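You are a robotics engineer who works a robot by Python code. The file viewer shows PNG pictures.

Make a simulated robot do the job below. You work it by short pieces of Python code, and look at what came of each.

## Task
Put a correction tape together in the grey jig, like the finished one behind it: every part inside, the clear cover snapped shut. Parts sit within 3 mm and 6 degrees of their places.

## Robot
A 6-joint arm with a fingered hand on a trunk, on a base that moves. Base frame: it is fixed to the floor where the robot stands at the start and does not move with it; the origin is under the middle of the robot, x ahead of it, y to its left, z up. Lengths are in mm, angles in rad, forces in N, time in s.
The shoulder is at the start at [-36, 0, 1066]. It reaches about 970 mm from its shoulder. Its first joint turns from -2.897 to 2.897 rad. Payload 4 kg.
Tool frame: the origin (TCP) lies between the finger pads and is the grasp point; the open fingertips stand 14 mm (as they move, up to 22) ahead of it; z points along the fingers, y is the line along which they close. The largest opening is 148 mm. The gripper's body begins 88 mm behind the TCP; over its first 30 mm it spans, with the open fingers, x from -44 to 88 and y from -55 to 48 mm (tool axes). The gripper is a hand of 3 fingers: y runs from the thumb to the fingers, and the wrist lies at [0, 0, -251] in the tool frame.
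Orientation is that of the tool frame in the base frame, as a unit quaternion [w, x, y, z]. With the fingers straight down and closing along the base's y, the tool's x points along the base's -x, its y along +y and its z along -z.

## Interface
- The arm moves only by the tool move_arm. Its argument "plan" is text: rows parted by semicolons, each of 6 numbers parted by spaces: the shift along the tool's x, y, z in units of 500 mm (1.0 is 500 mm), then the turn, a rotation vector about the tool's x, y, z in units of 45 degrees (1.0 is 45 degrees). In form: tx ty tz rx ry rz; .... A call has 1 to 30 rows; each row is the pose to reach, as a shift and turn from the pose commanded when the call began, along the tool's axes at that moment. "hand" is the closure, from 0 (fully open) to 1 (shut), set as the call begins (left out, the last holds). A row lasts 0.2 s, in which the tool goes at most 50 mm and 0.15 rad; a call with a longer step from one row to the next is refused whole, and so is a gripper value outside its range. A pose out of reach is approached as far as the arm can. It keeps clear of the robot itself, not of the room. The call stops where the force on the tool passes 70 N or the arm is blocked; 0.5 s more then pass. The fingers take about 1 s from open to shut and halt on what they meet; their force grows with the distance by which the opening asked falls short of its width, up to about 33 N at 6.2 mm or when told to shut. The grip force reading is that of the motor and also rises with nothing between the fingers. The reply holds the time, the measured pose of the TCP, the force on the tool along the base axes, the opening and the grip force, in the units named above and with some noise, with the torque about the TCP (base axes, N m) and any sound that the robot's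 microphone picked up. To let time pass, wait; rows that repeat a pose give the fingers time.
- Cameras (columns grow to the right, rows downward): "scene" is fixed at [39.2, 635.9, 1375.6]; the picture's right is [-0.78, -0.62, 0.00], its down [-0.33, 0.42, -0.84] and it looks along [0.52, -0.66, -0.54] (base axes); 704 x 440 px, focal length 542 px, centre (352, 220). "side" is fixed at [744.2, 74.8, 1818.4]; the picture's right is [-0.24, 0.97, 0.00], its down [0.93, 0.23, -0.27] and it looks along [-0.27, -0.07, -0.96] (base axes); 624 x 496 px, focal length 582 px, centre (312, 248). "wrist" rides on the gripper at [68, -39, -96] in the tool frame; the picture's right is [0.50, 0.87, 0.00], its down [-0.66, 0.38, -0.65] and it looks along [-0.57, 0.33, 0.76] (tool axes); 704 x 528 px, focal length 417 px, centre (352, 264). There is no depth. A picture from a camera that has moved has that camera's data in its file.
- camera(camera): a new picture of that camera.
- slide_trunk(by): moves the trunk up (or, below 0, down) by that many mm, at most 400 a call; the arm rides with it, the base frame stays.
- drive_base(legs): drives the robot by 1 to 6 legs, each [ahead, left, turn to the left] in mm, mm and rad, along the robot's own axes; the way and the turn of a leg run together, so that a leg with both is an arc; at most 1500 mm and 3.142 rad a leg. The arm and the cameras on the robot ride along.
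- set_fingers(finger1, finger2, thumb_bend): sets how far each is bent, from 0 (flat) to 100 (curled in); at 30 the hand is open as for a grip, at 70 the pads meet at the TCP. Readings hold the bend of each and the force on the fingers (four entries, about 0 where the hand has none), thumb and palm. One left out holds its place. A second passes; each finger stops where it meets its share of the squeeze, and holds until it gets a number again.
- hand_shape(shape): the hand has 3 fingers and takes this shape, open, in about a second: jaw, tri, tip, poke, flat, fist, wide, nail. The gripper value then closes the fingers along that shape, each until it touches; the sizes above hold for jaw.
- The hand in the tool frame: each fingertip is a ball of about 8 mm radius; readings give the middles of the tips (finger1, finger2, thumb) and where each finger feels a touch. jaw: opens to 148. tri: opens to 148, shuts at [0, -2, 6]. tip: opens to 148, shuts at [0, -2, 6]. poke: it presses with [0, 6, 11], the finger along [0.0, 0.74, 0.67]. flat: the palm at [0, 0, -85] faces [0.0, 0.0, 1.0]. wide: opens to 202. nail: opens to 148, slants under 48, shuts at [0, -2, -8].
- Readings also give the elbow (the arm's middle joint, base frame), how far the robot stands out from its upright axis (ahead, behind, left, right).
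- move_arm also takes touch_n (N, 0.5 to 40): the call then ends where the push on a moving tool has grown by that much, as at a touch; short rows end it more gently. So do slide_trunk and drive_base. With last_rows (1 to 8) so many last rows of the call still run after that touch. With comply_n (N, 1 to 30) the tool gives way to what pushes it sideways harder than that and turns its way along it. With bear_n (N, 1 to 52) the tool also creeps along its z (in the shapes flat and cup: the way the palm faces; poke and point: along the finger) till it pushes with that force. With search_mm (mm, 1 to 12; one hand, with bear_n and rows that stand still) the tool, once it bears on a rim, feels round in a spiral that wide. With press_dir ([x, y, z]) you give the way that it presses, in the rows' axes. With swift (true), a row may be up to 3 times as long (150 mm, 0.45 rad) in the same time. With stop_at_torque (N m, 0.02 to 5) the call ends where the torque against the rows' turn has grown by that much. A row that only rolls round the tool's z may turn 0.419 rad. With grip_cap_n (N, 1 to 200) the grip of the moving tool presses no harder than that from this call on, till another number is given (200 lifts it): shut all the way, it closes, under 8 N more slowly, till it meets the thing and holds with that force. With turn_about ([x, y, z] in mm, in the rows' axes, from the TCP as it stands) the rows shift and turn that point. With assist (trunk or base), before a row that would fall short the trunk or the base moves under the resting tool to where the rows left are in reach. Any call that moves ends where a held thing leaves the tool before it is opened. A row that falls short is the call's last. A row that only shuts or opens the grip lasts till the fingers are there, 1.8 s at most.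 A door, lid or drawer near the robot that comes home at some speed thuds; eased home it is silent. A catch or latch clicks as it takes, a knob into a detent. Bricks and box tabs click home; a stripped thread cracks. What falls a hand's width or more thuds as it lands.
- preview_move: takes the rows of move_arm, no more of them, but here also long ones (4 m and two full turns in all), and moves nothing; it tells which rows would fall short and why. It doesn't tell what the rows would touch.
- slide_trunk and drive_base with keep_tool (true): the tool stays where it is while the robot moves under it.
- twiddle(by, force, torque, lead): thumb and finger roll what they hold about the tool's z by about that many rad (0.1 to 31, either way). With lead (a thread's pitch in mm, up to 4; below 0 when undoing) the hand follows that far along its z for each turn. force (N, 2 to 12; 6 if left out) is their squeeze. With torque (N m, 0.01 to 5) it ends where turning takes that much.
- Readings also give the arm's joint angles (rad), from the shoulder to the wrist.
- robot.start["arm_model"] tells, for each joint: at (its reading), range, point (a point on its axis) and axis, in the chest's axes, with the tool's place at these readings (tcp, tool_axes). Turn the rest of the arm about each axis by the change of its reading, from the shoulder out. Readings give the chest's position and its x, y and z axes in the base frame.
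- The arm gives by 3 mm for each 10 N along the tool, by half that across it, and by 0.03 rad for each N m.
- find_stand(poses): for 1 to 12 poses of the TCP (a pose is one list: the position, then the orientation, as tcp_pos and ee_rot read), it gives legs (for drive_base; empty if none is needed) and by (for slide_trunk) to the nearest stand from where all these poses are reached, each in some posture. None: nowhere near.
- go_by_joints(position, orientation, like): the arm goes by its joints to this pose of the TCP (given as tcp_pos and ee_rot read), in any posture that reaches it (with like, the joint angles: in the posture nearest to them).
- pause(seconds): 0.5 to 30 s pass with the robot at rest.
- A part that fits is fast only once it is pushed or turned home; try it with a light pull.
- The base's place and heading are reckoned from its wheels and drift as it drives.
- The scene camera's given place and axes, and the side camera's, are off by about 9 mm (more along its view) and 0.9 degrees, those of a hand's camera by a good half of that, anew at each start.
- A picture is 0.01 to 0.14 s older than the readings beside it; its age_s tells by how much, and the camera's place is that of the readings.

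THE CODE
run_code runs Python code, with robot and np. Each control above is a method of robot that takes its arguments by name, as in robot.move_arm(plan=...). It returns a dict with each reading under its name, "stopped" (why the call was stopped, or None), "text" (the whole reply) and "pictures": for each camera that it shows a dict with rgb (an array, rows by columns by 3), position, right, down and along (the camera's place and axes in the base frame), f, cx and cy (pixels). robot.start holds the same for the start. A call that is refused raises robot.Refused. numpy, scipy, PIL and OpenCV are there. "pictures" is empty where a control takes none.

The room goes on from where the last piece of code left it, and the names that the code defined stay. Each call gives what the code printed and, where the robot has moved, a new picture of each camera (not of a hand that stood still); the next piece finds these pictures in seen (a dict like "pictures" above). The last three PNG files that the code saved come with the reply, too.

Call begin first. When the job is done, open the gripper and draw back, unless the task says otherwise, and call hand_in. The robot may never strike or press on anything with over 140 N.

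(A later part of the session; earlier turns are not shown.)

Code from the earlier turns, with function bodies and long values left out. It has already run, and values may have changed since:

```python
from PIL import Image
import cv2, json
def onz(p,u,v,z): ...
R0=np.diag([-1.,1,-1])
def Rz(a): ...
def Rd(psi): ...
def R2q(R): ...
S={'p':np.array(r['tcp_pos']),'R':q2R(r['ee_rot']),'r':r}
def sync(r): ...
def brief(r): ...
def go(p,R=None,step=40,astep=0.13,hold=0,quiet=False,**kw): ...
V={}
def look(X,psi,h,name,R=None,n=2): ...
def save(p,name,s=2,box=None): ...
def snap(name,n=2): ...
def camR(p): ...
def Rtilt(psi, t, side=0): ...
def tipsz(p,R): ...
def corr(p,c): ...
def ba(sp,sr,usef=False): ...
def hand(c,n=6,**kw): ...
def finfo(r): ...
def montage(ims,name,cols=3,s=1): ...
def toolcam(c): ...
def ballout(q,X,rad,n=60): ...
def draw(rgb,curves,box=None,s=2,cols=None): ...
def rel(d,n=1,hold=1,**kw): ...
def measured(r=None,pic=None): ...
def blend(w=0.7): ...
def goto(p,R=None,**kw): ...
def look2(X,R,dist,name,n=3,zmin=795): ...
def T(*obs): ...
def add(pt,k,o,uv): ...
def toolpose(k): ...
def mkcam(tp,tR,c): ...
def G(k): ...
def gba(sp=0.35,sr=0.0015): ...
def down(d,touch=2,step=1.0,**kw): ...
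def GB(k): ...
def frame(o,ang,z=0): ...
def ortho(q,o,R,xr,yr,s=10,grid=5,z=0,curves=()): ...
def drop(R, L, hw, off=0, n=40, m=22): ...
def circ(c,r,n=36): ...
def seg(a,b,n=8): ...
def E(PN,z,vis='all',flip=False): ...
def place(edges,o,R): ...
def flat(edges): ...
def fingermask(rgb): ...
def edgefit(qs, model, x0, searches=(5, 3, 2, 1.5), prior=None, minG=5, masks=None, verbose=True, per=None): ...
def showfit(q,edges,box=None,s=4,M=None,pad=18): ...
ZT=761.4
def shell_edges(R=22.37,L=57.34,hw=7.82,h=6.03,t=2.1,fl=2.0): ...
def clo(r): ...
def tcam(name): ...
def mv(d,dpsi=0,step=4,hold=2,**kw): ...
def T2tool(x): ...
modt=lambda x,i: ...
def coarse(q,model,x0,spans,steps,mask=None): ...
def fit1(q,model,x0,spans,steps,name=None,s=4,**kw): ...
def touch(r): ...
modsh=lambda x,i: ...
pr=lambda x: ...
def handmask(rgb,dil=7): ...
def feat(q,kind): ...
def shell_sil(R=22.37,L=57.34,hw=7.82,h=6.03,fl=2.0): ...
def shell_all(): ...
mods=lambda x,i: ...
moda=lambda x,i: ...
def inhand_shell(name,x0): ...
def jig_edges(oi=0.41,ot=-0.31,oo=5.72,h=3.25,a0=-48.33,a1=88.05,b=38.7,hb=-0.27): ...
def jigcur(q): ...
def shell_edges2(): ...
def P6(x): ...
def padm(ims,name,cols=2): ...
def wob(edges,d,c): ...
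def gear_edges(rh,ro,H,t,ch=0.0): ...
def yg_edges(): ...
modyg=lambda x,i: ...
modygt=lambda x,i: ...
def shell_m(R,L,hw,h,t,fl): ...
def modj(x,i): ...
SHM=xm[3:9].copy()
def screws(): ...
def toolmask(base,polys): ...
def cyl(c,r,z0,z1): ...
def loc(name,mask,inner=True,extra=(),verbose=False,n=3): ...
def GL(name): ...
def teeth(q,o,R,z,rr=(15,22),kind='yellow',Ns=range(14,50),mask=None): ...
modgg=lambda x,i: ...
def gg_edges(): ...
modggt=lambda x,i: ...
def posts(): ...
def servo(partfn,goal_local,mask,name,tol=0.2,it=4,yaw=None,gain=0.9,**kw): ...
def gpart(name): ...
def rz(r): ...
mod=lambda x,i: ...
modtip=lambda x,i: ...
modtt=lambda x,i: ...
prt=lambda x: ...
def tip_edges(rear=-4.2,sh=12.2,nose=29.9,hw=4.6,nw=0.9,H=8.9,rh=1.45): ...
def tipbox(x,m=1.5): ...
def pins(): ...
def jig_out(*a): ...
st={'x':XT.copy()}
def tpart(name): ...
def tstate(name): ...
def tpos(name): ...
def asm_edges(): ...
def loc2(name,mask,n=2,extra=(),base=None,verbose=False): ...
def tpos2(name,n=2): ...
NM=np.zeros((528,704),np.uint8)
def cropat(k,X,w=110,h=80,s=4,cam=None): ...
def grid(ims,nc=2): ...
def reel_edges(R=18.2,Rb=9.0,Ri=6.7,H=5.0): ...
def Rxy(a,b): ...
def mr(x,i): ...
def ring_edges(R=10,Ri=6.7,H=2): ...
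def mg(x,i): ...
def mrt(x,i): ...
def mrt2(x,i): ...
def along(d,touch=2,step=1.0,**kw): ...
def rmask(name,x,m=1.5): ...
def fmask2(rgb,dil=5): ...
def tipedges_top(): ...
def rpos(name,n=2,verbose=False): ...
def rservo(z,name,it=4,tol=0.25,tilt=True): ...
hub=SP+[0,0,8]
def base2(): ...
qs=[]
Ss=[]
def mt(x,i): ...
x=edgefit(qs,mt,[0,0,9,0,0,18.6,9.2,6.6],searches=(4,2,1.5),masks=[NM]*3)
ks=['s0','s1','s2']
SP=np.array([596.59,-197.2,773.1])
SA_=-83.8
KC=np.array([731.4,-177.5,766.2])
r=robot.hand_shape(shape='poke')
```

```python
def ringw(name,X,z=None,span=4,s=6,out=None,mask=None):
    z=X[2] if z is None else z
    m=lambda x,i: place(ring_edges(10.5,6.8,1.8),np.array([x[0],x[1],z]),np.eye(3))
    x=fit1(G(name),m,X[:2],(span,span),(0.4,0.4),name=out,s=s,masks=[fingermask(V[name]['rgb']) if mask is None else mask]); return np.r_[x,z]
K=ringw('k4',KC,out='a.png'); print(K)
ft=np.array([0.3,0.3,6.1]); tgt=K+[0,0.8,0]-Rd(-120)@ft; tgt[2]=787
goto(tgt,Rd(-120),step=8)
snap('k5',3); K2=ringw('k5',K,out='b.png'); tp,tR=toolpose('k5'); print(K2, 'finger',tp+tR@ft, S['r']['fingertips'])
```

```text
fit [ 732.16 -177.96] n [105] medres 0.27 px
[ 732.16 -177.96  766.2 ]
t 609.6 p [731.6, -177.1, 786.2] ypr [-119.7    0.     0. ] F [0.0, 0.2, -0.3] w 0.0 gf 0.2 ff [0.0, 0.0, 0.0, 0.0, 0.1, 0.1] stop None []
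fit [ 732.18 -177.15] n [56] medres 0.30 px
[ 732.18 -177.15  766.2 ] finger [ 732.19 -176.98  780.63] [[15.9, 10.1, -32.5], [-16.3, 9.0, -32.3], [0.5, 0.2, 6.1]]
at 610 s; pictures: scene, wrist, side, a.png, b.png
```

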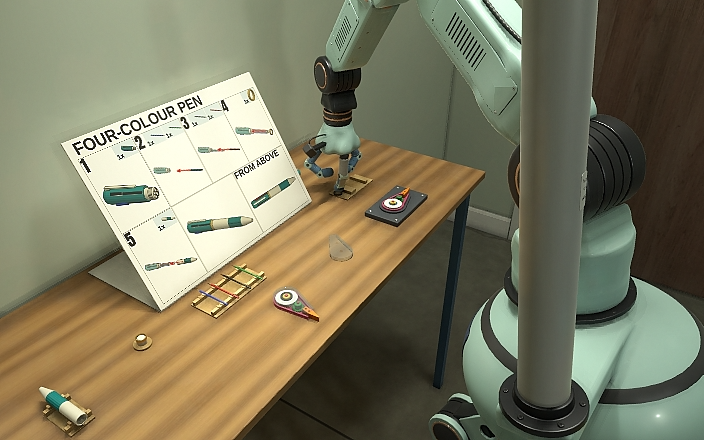

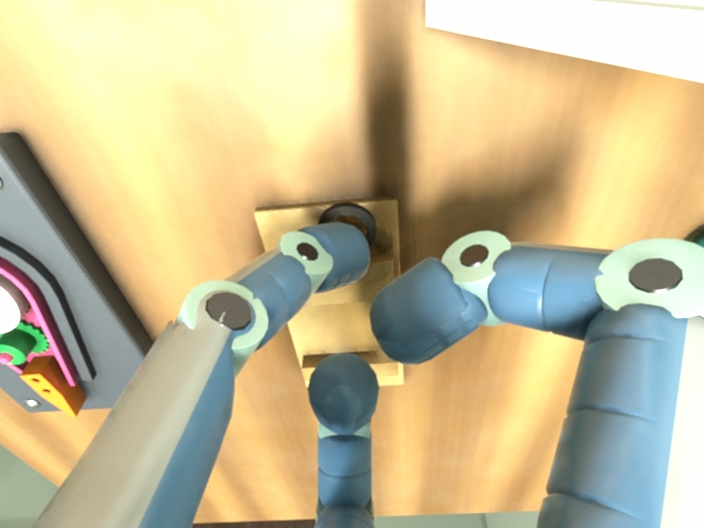

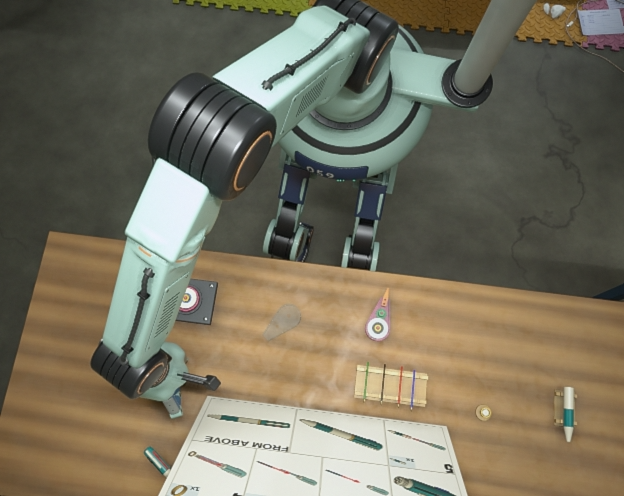

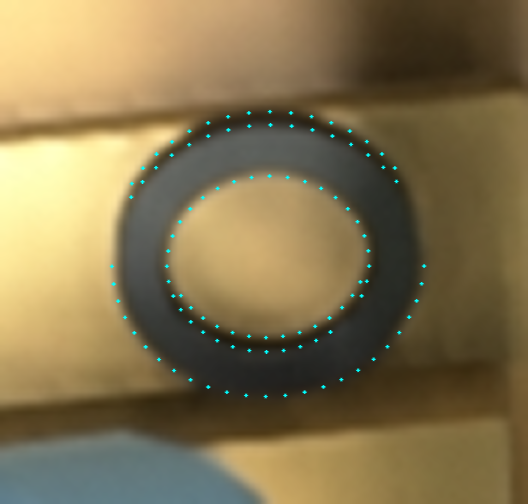

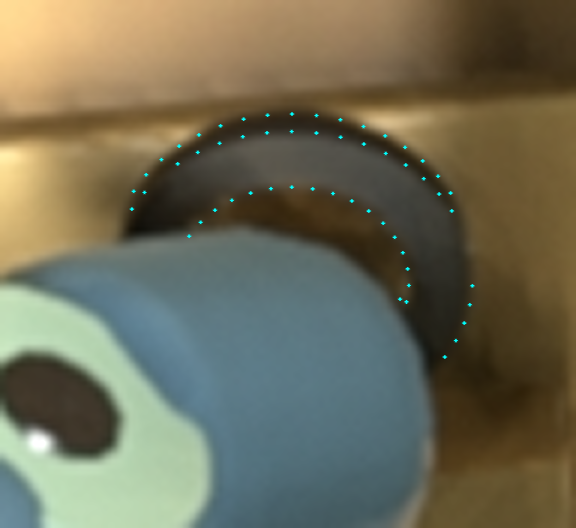

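```python
r=down(12,touch=1.5,step=0.6)
r=robot.pause(seconds=0.6); S['r']=r; print(r['mean force'] if 'mean force' in r else '', r['tcp_pos'], [l for l in r['text'].split('\n') if 'touch' in l or 'finger' in l])
snap('k6',2); Image.fromarray(draw(V['k6']['rgb'],[],(270,170,420,300),6)).save('a.png')
```

```text
t 613.7 p [733.0, -178.2, 779.3] ypr [-119.7    0.     0. ] F [-0.3, -0.6, 0.7] w 0.0 gf 0.1 ff [0.1, 0.1, 0.0, 0.1, 0.4, 0.0] stop stopped in row 18: the force on the tool changed by as much as was asked; the commanded pose now lies on the row's line, as far along as the tool got ['touch: [-, -, [0.3, 1.6, 15.1]]', "stopped in row 18: the force on the tool changed by as much as was asked; the commanded pose now lies on the row's line, as far along as the tool got"]
[0.41, -0.1, 0.2] [733.0, -178.2, 779.3] ['finger forces: [0.0, 0.1, 0.1, 0.0, 0.2, 0.0]', 'fingertips: [[15.9, 10.1, -32.5], [-16.3, 9.0, -32.3], [-0.2, 1.2, 5.6]]']
at 614 s; pictures: scene, wrist, side, a.png
```

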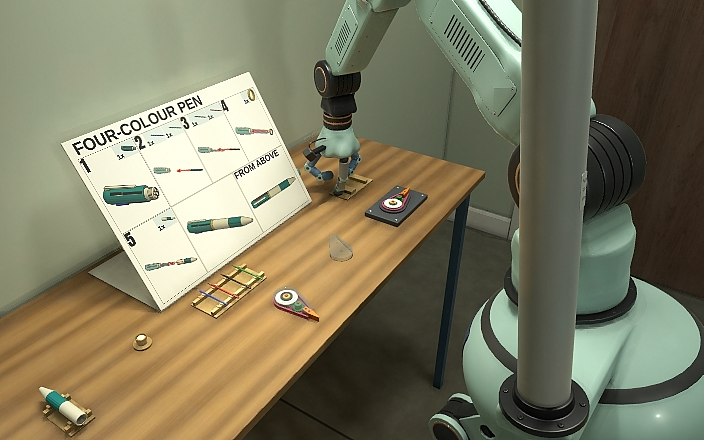

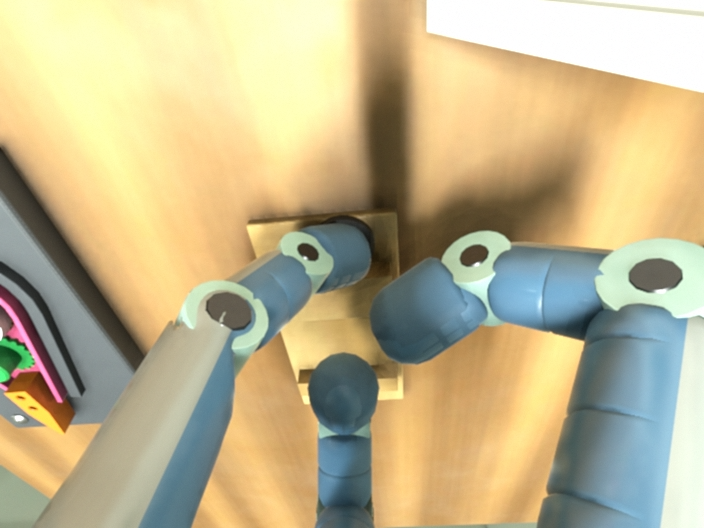

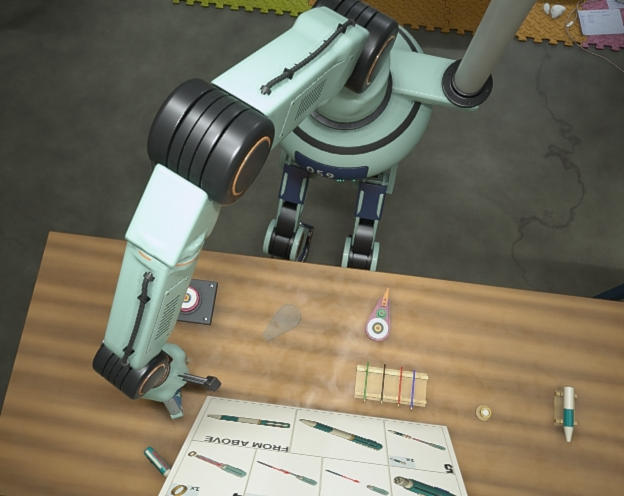

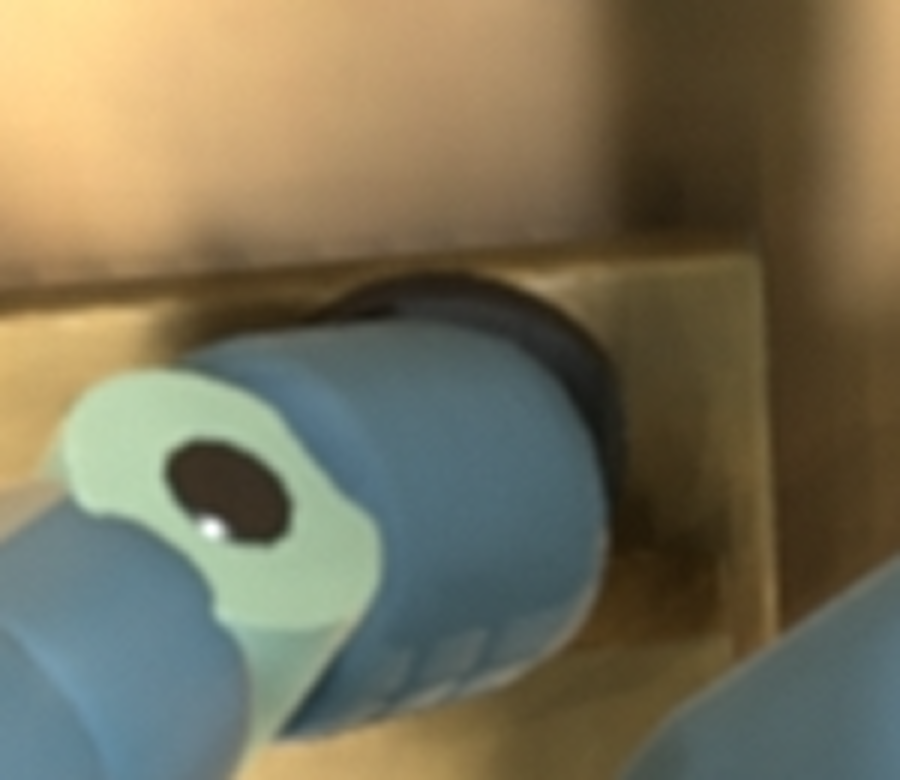

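```python
u=np.array([np.cos(np.radians(100)),np.sin(np.radians(100)),0]); p0=S['p'].copy(); print(p0)
go(p0+u*8+[0,0,0.1],step=1,hold=1)
snap('k7',1)
go(p0+u*13,step=1,hold=0,quiet=True)
go(p0+u*19+[0,0,-2.0],step=1,hold=0,quiet=True)
go(p0+u*26+[0,0,-2.6],step=1,hold=2)
snap('k8',2); Image.fromarray(np.hstack([draw(V[k]['rgb'],[],(270,170,420,320),6) for k in ('k7','k8')])).save('a.png')
```

```text
[ 733.  -178.2  779.3]
t 616.3 p [730.6, -171.4, 778.3] ypr [-119.7    0.     0. ] F [0.0, 0.0, -0.4] w 0.0 gf 0.0 ff [0.0, 0.1, 0.0, 0.1, 0.1, 0.0] stop None []
t 621.9 p [727.3, -152.0, 777.3] ypr [-119.7   -0.    -0.2] F [0.3, -2.0, 0.6] w 0.0 gf 0.2 ff [1.0, 0.0, 0.0, 0.1, 0.0, 0.0] stop None ['touch: [[64.4, 29.0, -45.7], -, -]']
at 622 s; pictures: scene, wrist, side, a.png
```

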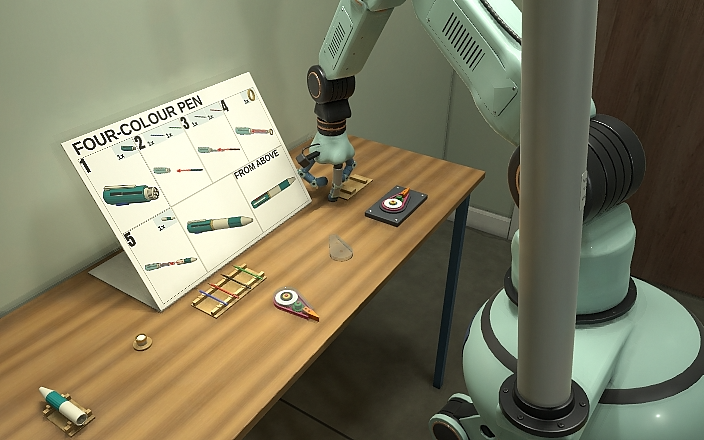

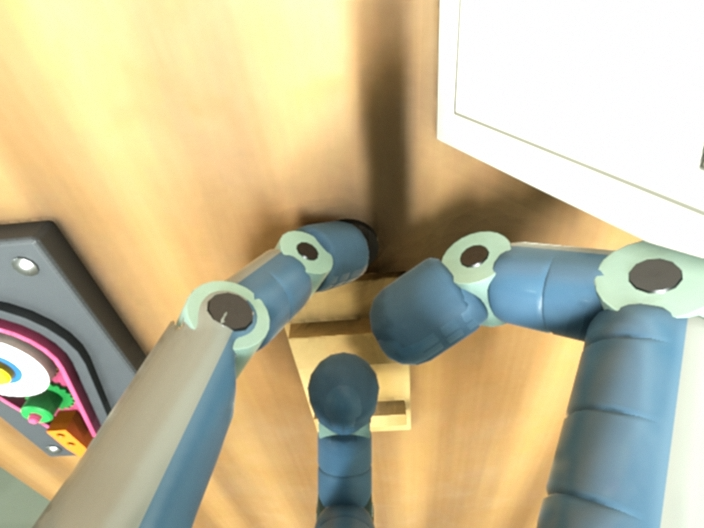

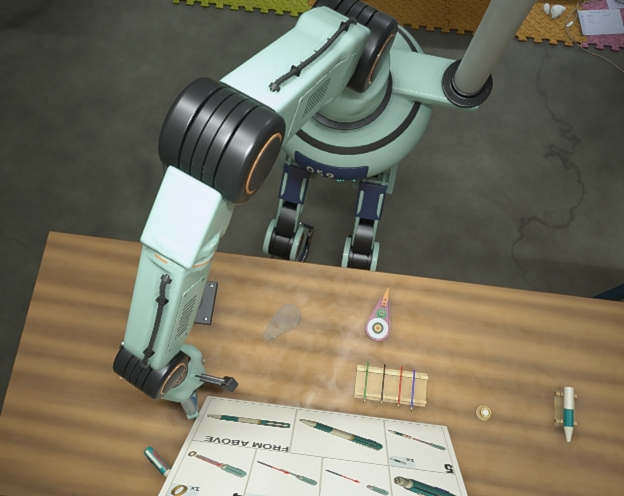

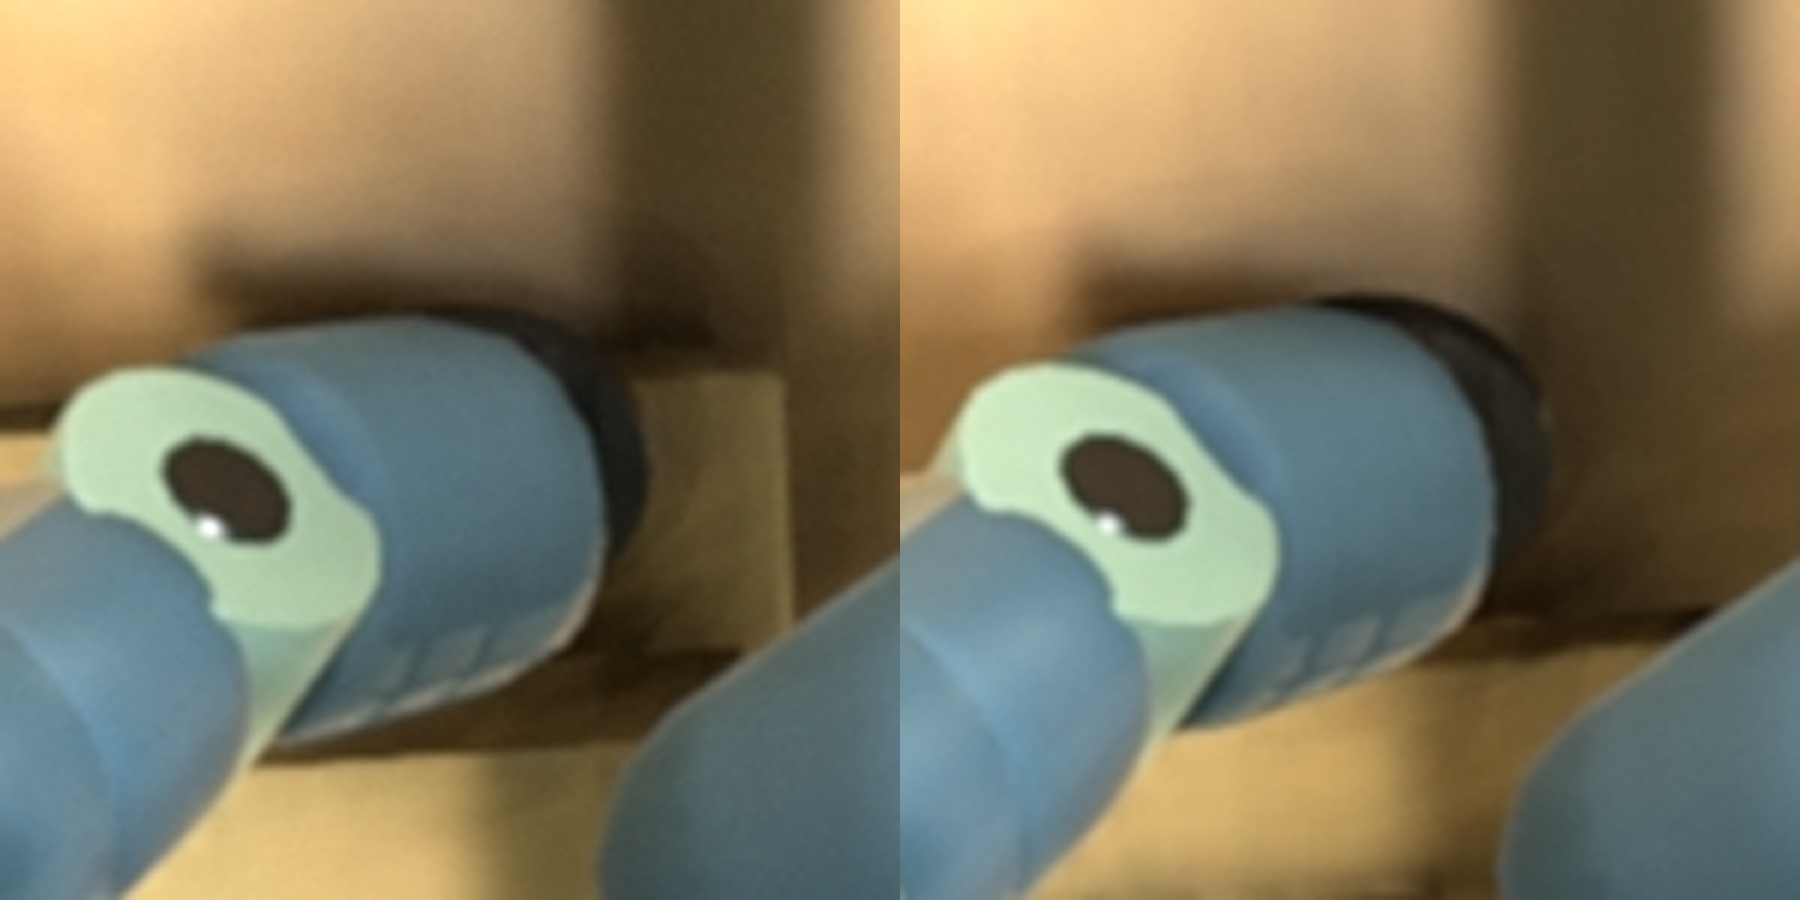

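```python
mv([-7,-1.5,0],step=1,hold=1)
r=down(3,touch=1.2,step=0.4)
p0=S['p'].copy(); print(p0)
go([700,-148,p0[2]],step=2,hold=1)
snap('k9',1)
go([684,-120,p0[2]],step=2,hold=2)
snap('k10',1)
mv([0,0,25],step=4,hold=2)
snap('k11',2); Image.fromarray(np.hstack([draw(V[k]['rgb'],[],(270,150,420,320),4) for k in ('k9','k10','k11')])).save('a.png')
```

```text
t 623.8 p [719.8, -152.9, 777.1] ypr [-119.7    0.     0. ] F [0.2, -1.2, -0.1] w 0.0 gf 0.0 ff [0.0, 0.0, 0.0, 0.0, 0.1, 0.0] stop None []
t 625.4 p [720.2, -155.2, 775.6] ypr [-119.7    0.     0. ] F [-0.2, -0.8, 0.8] w 0.0 gf 0.1 ff [0.1, 0.1, 0.0, 0.0, 0.0, 0.1] stop stopped in row 5: the force on the tool changed by as much as was asked; the commanded pose now lies on the row's line, as far along as the tool got ["stopped in row 5: the force on the tool changed by as much as was asked; the commanded pose now lies on the row's line, as far along as the tool got"]
[ 720.2 -155.2  775.6]
t 627.9 p [700.1, -146.2, 775.7] ypr [-119.7    0.     0. ] F [1.0, -0.7, -0.1] w 0.0 gf 0.2 ff [0.1, 0.1, 0.0, 0.1, 0.0, 0.1] stop None []
t 631.9 p [683.8, -118.6, 775.1] ypr [-119.7    0.     0. ] F [0.8, 0.5, 0.6] w 0.0 gf 0.1 ff [0.1, 0.1, 0.1, 0.1, 0.3, 0.0] stop None ['touch: [-, -, [0.2, 1.8, 15.2]]']
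t 633.8 p [685.1, -119.0, 799.4] ypr [-119.7    0.     0. ] F [0.7, 0.4, -0.4] w 0.0 gf 0.2 ff [0.0, 0.1, 0.0, 0.1, 0.1, 0.0] stop None []
at 634 s; pictures: scene, wrist, side, a.png
```

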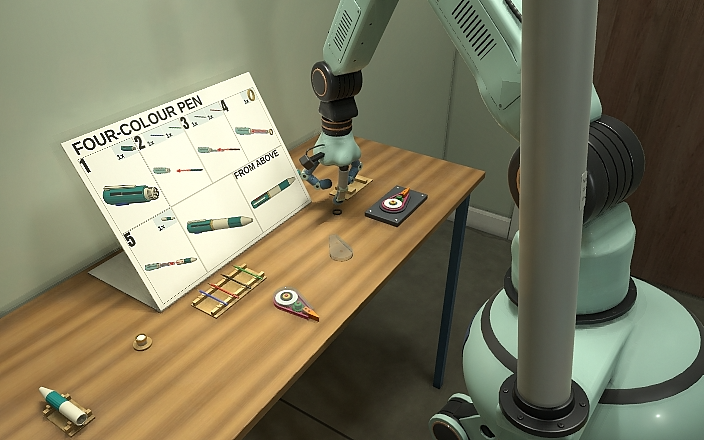

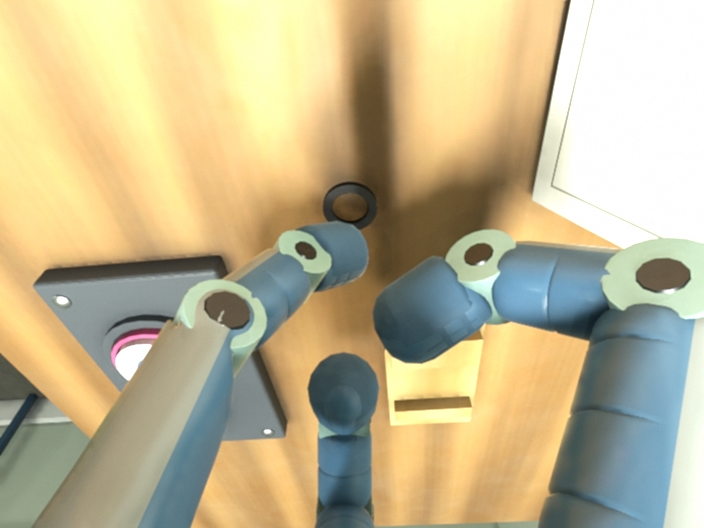

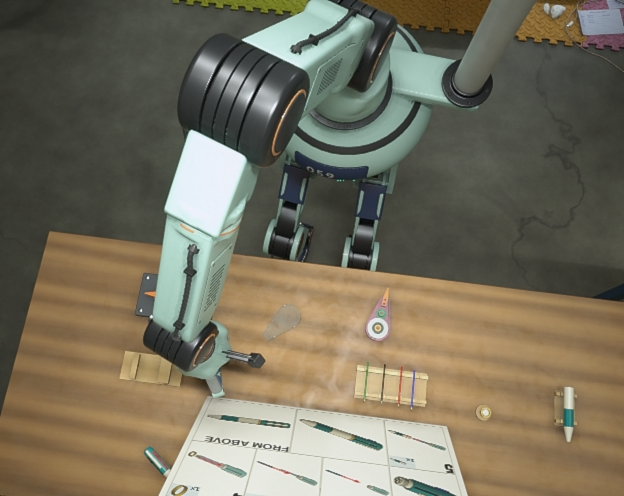

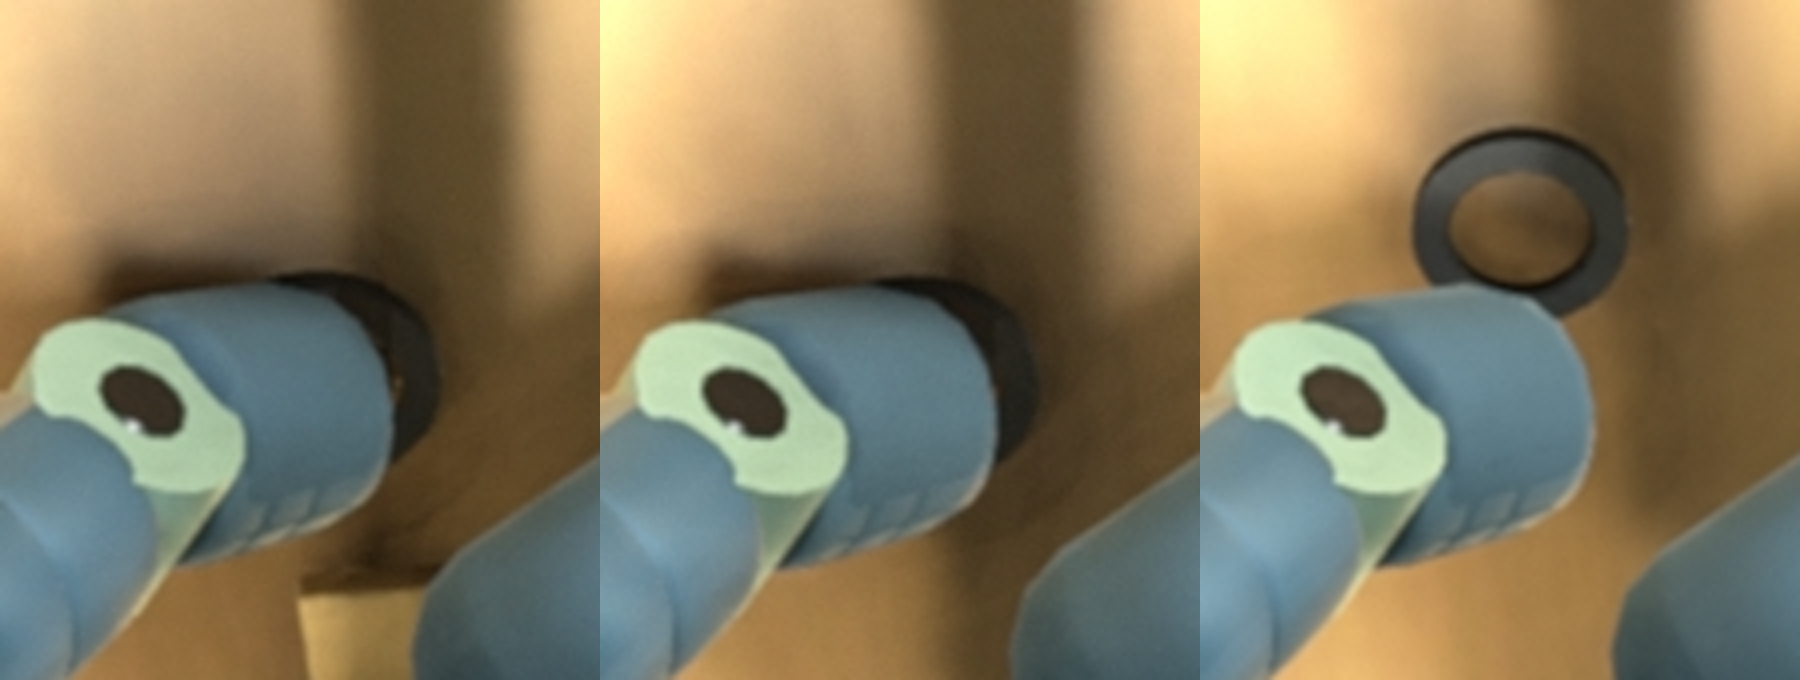

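```python
print('poster corner',onz(G('k11'),532,197,ZT))
K=ringw('k11',np.array([685,-120,ZT+1.8]),span=5,out='a.png'); print(K)
go([630,-120,850],Rd(-70),step=20,quiet=True)
r=robot.hand_shape(shape='nail'); S['r']=r
r=hand(clo(21),n=6); print(r['shape'],r['fingertips'])
go([670,-120,820],Rd(-20),step=20,quiet=True)
goto([K[0],K[1],775],Rd(-20),step=10)
snap('k12',3); K=ringw('k12',K,out='b.png'); tp,tR=toolpose('k12'); print(K,tR.T@(K-tp))
```

```text
poster corner [ 754.53 -115.    761.4 ]
fit [ 686.01 -119.55] n [101] medres 0.27 px
[ 686.01 -119.55  763.2 ]
nail [[18.3, 10.9, -8.3], [-17.5, 10.3, -8.5], [-0.5, -20.7, -7.6]]
t 644.0 p [686.2, -118.6, 775.2] ypr [-20.1   0.    0. ] F [-0.6, -0.1, 0.0] w 25.6 gf 0.1 ff [0.1, 0.0, 0.0, 0.0, 0.0, 0.0] stop None []
fit [ 684.59 -119.75] n [109] medres 0.32 px
[ 684.59 -119.75  763.2 ] [ 1.12 -1.77 11.92]
at 644 s; pictures: scene, wrist, side, a.png, b.png
```

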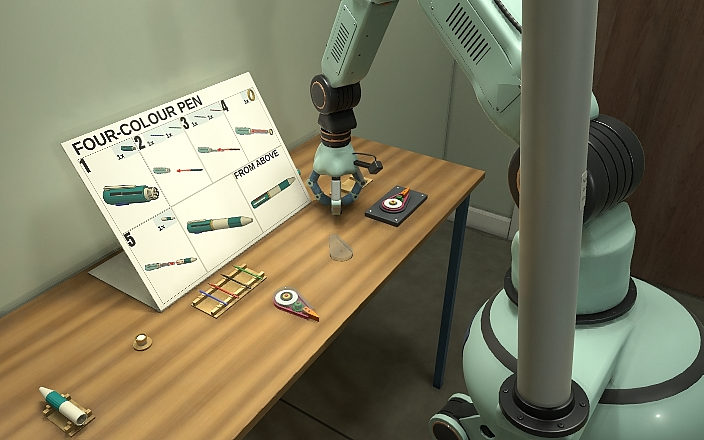

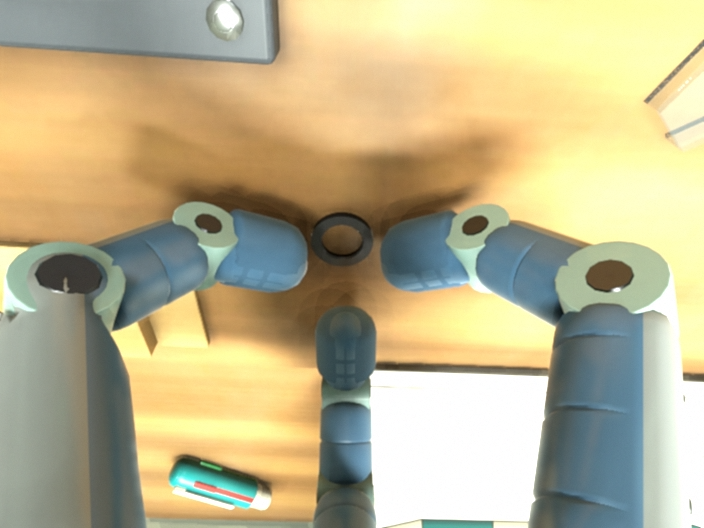

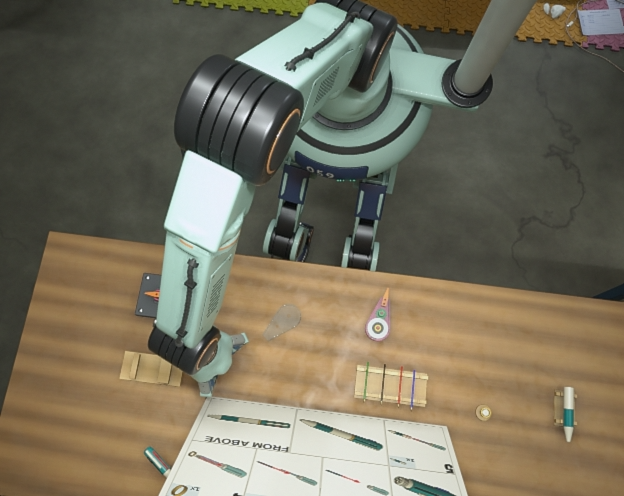

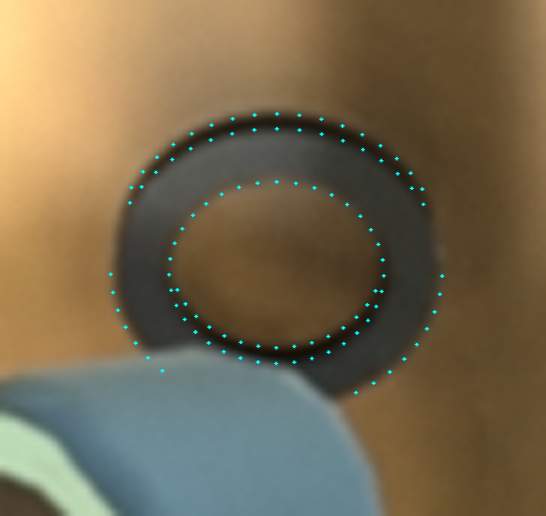

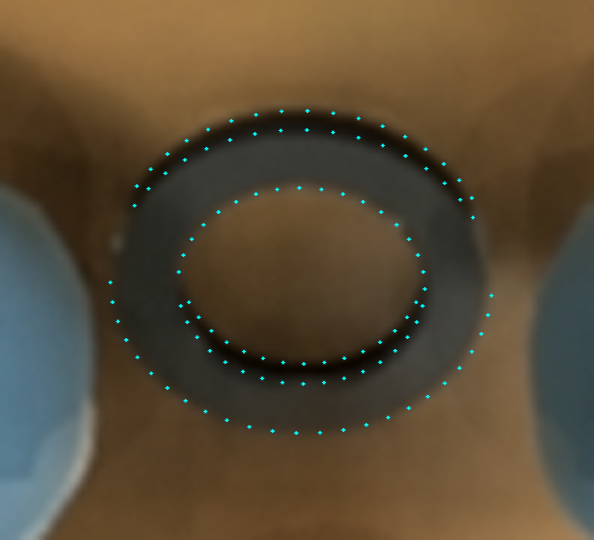

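```python
KM=[10.2,6.85,1.7]
along([0.3,-0.8,10],touch=2,step=2)
r=down(8,touch=2,step=0.5)
r=hand(1.0,n=10,grip_cap_n=4,bear_n=2.5); sync(r); brief(r); print(r['fingertips'])
snap('k13',2)
def mkt(x,i): return place(ring_edges(*KM),np.array(x[:3]),R0@Rxy(x[3],x[4]))
x=fit1(tcam('k13'),mkt,[0.5,-0.5,-3,0,0],(2,2),(0.4,0.4),name='a.png',s=9,prior=lambda x:[(x[2]+3)/1])
```

```text
t 645.8 p [685.5, -119.3, 766.1] ypr [-20.1   0.    0. ] F [-0.2, 0.6, -0.6] w 25.6 gf 0.0 ff [0.0, 0.1, 0.0, 0.0, 0.1, 0.1] stop None []
t 649.4 p [686.4, -119.3, 759.8] ypr [-20.1   0.    0. ] F [0.7, 0.5, 0.2] w 25.6 gf 0.0 ff [0.1, 0.3, 0.0, 0.1, 0.0, 0.0] stop stopped in row 15: the force on the tool changed by as much as was asked; the commanded pose now lies on the row's line, as far along as the tool got ['touch: [-, [-15.8, 9.6, 0.3], -]', "stopped in row 15: the force on the tool changed by as much as was asked; the commanded pose now lies on the row's line, as far along as the tool got"]
t 652.1 p [686.4, -119.3, 759.9] ypr [-20.1   0.    0. ] F [-0.2, -0.2, 2.5] w 15.9 gf 4.2 ff [3.2, 2.9, 0.0, 0.1, 3.6, 0.0] stop None ['touch: [[8.8, 4.3, -2.4], [-7.4, 5.5, -1.3], [-0.8, -11.1, -2.1]]']
[[12.7, 6.8, -8.6], [-13.1, 6.3, -8.1], [0.1, -16.0, -7.4]]
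fit [ 0.56 -1.15 -2.9  -0.59  0.97] n [65] medres 0.36 px
at 652 s; pictures: scene, wrist, side, a.png
```

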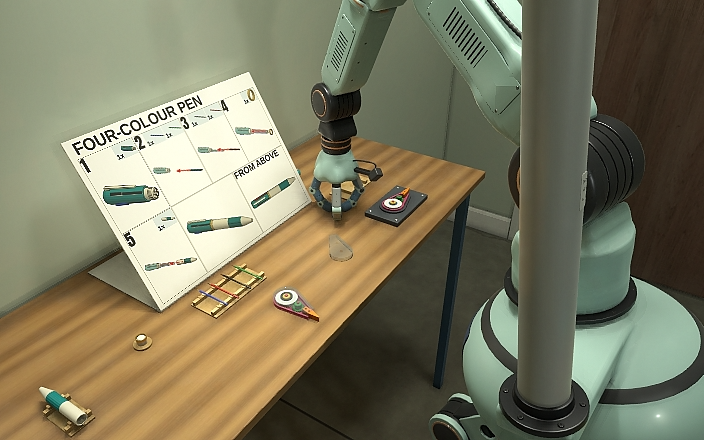

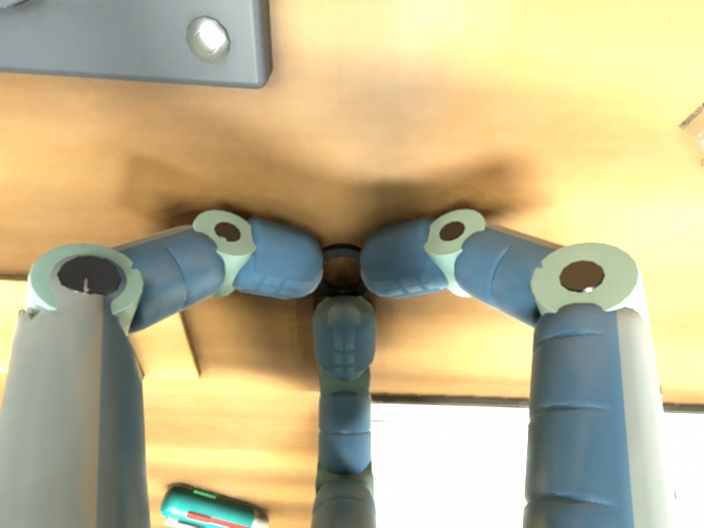

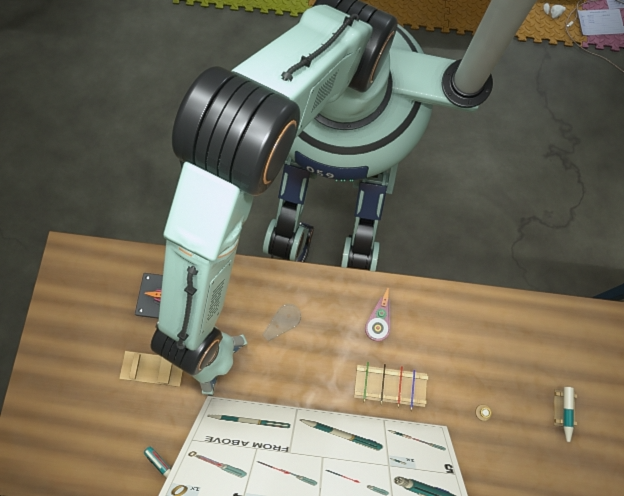

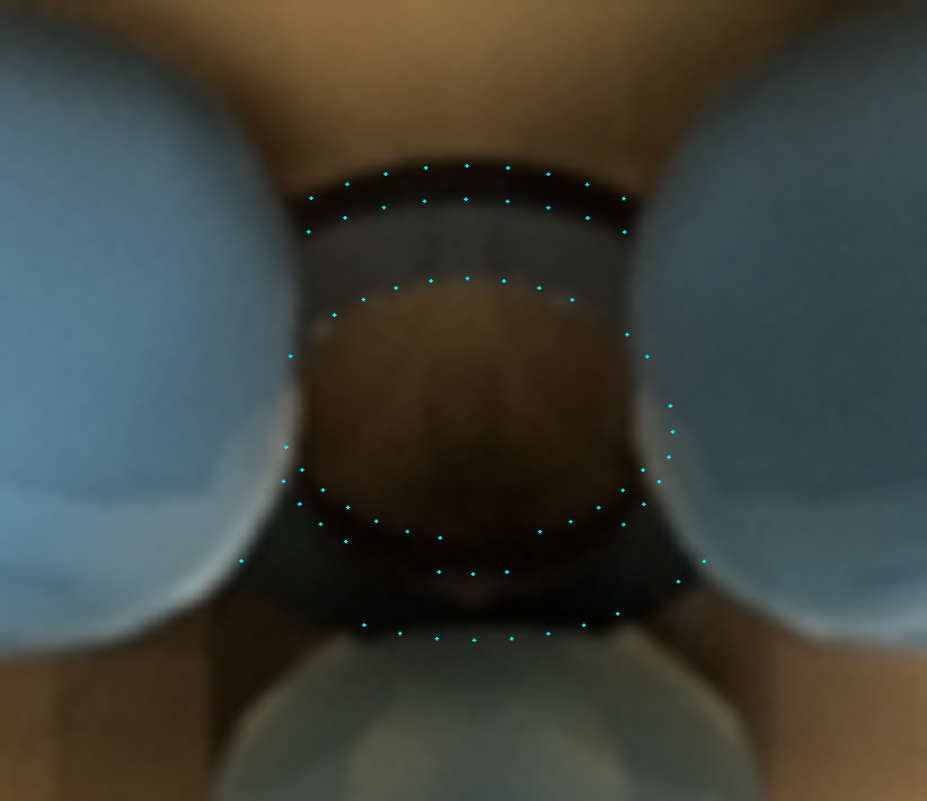

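```python
KM=[10.2,6.85,2.1]
r=mv([0,0,5],step=2,hold=2)
snap('k14',2); FK=fmask2(V['k14']['rgb'],dil=5)
x=fit1(tcam('k14'),mkt,x,(1.2,1.2),(0.4,0.4),s=7,prior=lambda x:[(x[2]+2.9)/0.3,x[3]/3,x[4]/3]); a=fit1.im
r=robot.pause(seconds=2); S['r']=r; brief(r)
snap('k15',2); x=fit1(tcam('k15'),mkt,x,(1.2,1.2),(0.4,0.4),s=7,prior=lambda x:[(x[2]+2.9)/0.3,x[3]/3,x[4]/3])
Image.fromarray(grid([a,fit1.im])).save('a.png')
```

```text
t 653.2 p [685.7, -119.1, 764.7] ypr [-20.1   0.    0. ] F [0.5, 0.5, 0.1] w 15.4 gf 3.6 ff [2.7, 2.4, 0.0, 0.0, 2.6, 0.0] stop None ['touch: [[8.9, 2.8, -1.7], [-8.3, 4.0, -1.3], [-1.0, -11.1, -1.1]]']
fit [ 0.37 -1.31 -3.08  1.64 -0.83] n [62] medres 0.58 px
t 655.2 p [685.9, -119.1, 764.7] ypr [-20.1   0.    0. ] F [-0.1, -0.4, 0.2] w 14.9 gf 4.1 ff [2.2, 2.1, 0.1, 0.0, 2.7, 0.0] stop None ['touch: [[8.6, 4.9, -1.3], [-8.2, 4.8, -0.5], [0.6, -11.6, -0.6]]']
fit [ 4.22 -2.24 -7.44 -0.72  2.21] n [55] medres 0.45 px
at 655 s; pictures: scene, wrist, side, a.png
```

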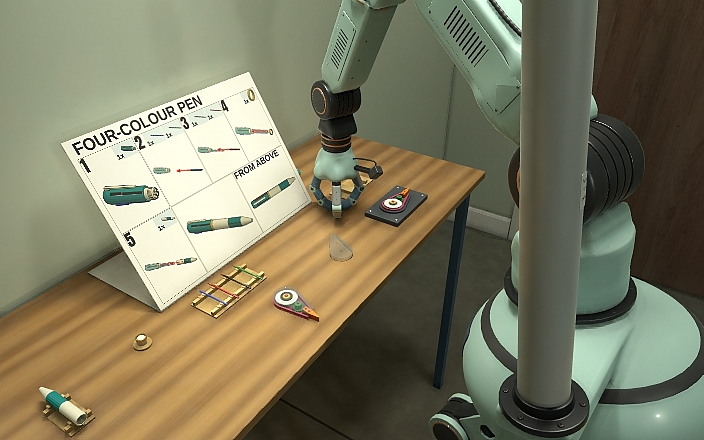

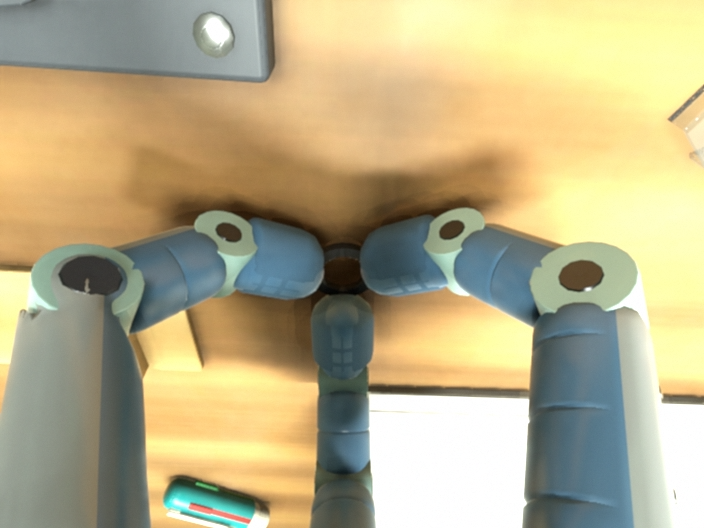

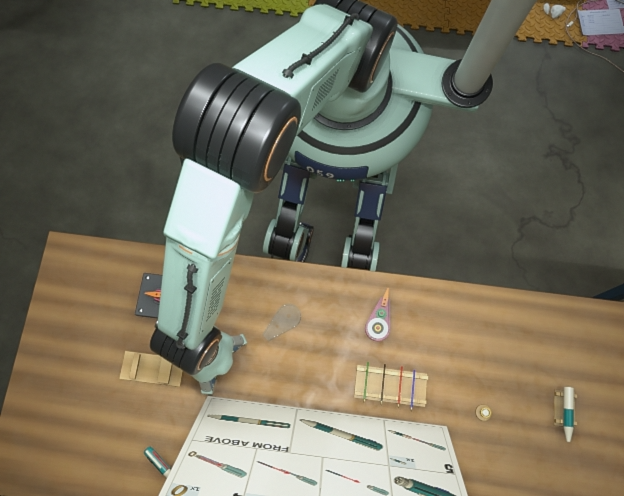

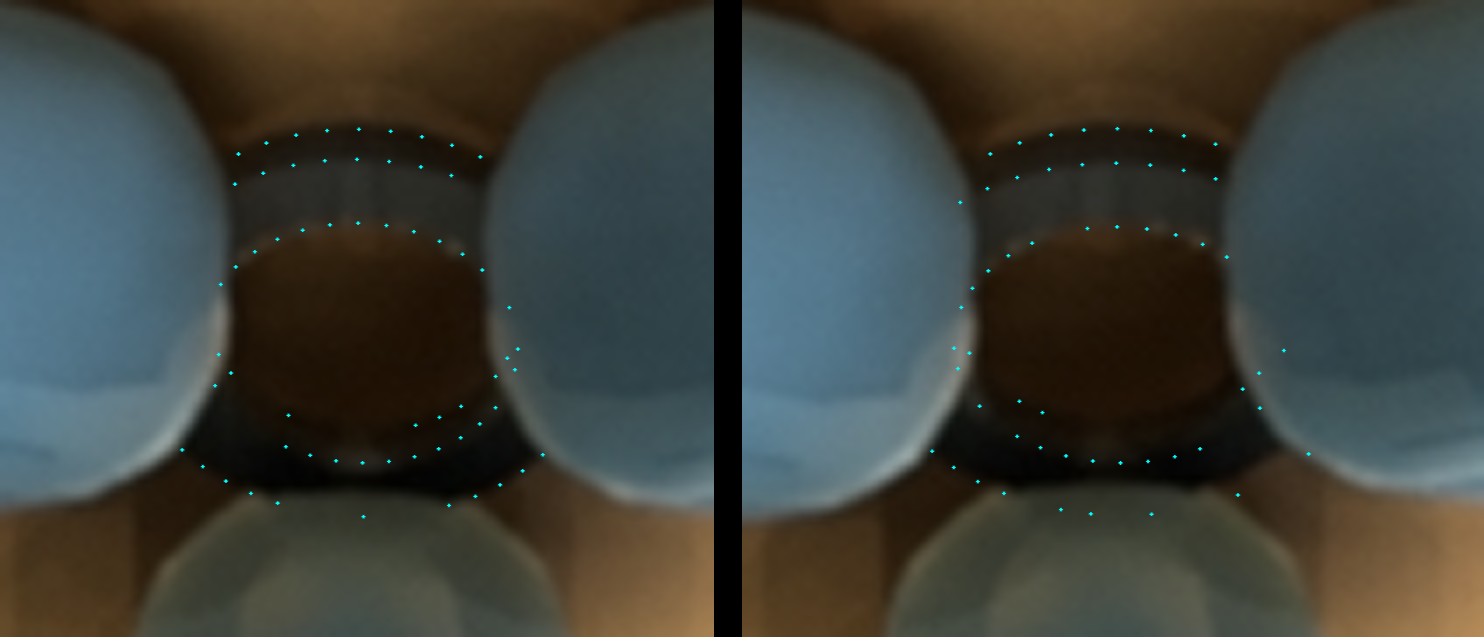

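```python
st['k']=np.array([0.45,-1.25,-2.9,0,0])
FK=fmask2(V['k15']['rgb'],dil=1); 
f=V['k15']['rgb'].astype(int); FK=((f[...,2]>f[...,0]+4)|((f[...,1]>f[...,0]+3)&(f.sum(2)>110))).astype(np.uint8)
FK=cv2.morphologyEx(FK,cv2.MORPH_OPEN,np.ones((5,5))); FK=cv2.dilate(cv2.morphologyEx(FK,cv2.MORPH_CLOSE,np.ones((9,9))),np.ones((5,5)))
FK[:200]=0
MKK=toolmask(FK|cv2.dilate(handmask(V['k15']['rgb']),np.ones((1,1)))*(np.arange(528)[:,None]>200).astype(np.uint8)*((np.arange(704)[None]<375)|(np.arange(528)[:,None]<385)).astype(np.uint8),[cyl(st['k'][:2],11.5,-3.5,0)])
go([675,-125,792],Rd(-28),step=8,astep=0.06,quiet=True)
r=go([SP[0]+1.4,SP[1]+0.3,792],Rd(-53.4),step=14,astep=0.08,hold=2)
def base3(): return base2()+place(reel_edges(18.75,9.2,6.6,5)[:1],np.array([-0.56,-0.65,9.43]),np.eye(3))
def kpos(name,n=2,verbose=False):
    tp,tR=loc2(name,MKK,n=n,base=base3(),verbose=verbose)
    m=lambda x,i: mkt([x[0],x[1],-2.9,0,0],0)
    x=edgefit([tcam(name)],m,st['k'][:2],searches=(2.5,1.5),masks=[FK],verbose=verbose); st['k'][:2]=x
    kpos.im=showfit(tcam(name),m(x,0),M=edgefit.M[0],s=8)
    b=np.r_[x,-2.9+KM[2]]; w=tp+tR@b-loc.S[0]
    print('ring bottom - hub',w,'inhand',x,'locx',loc.x); kpos.T=(tp,tR); return w
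w=kpos('k16',verbose=True)
Image.fromarray(loc.im).save('a.png'); Image.fromarray(kpos.im).save('b.png')
Image.fromarray(np.hstack([(V['k16']['rgb']*(1-0.5*m[...,None])).astype(np.uint8) for m in (FK,MKK)])).save('c.png')
```

```text
t 658.6 p [599.0, -197.7, 792.0] ypr [-53.2  -0.3  -0.3] F [-0.1, 0.1, 0.0] w 14.9 gf 4.1 ff [2.3, 2.2, 0.1, 0.0, 2.7, 0.0] stop None ['touch: [[8.2, 4.4, -0.6], [-9.2, 3.6, -0.7], [0.2, -11.1, -1.3]]']
fit [-0.01 -0.25  0.24  0.03  0.31 -0.   -0.14 -0.12  0.4 ] n [200] medres 0.28 px
fit [ 0.89 -1.02] n [45] medres 0.44 px
ring bottom - hub [ 1.51 -0.61 19.8 ] inhand [ 0.89 -1.02] locx [-0.01 -0.25  0.24  0.03  0.31 -0.   -0.14 -0.12  0.4 ]
at 659 s; pictures: scene, wrist, side, a.png, b.png, c.png
```

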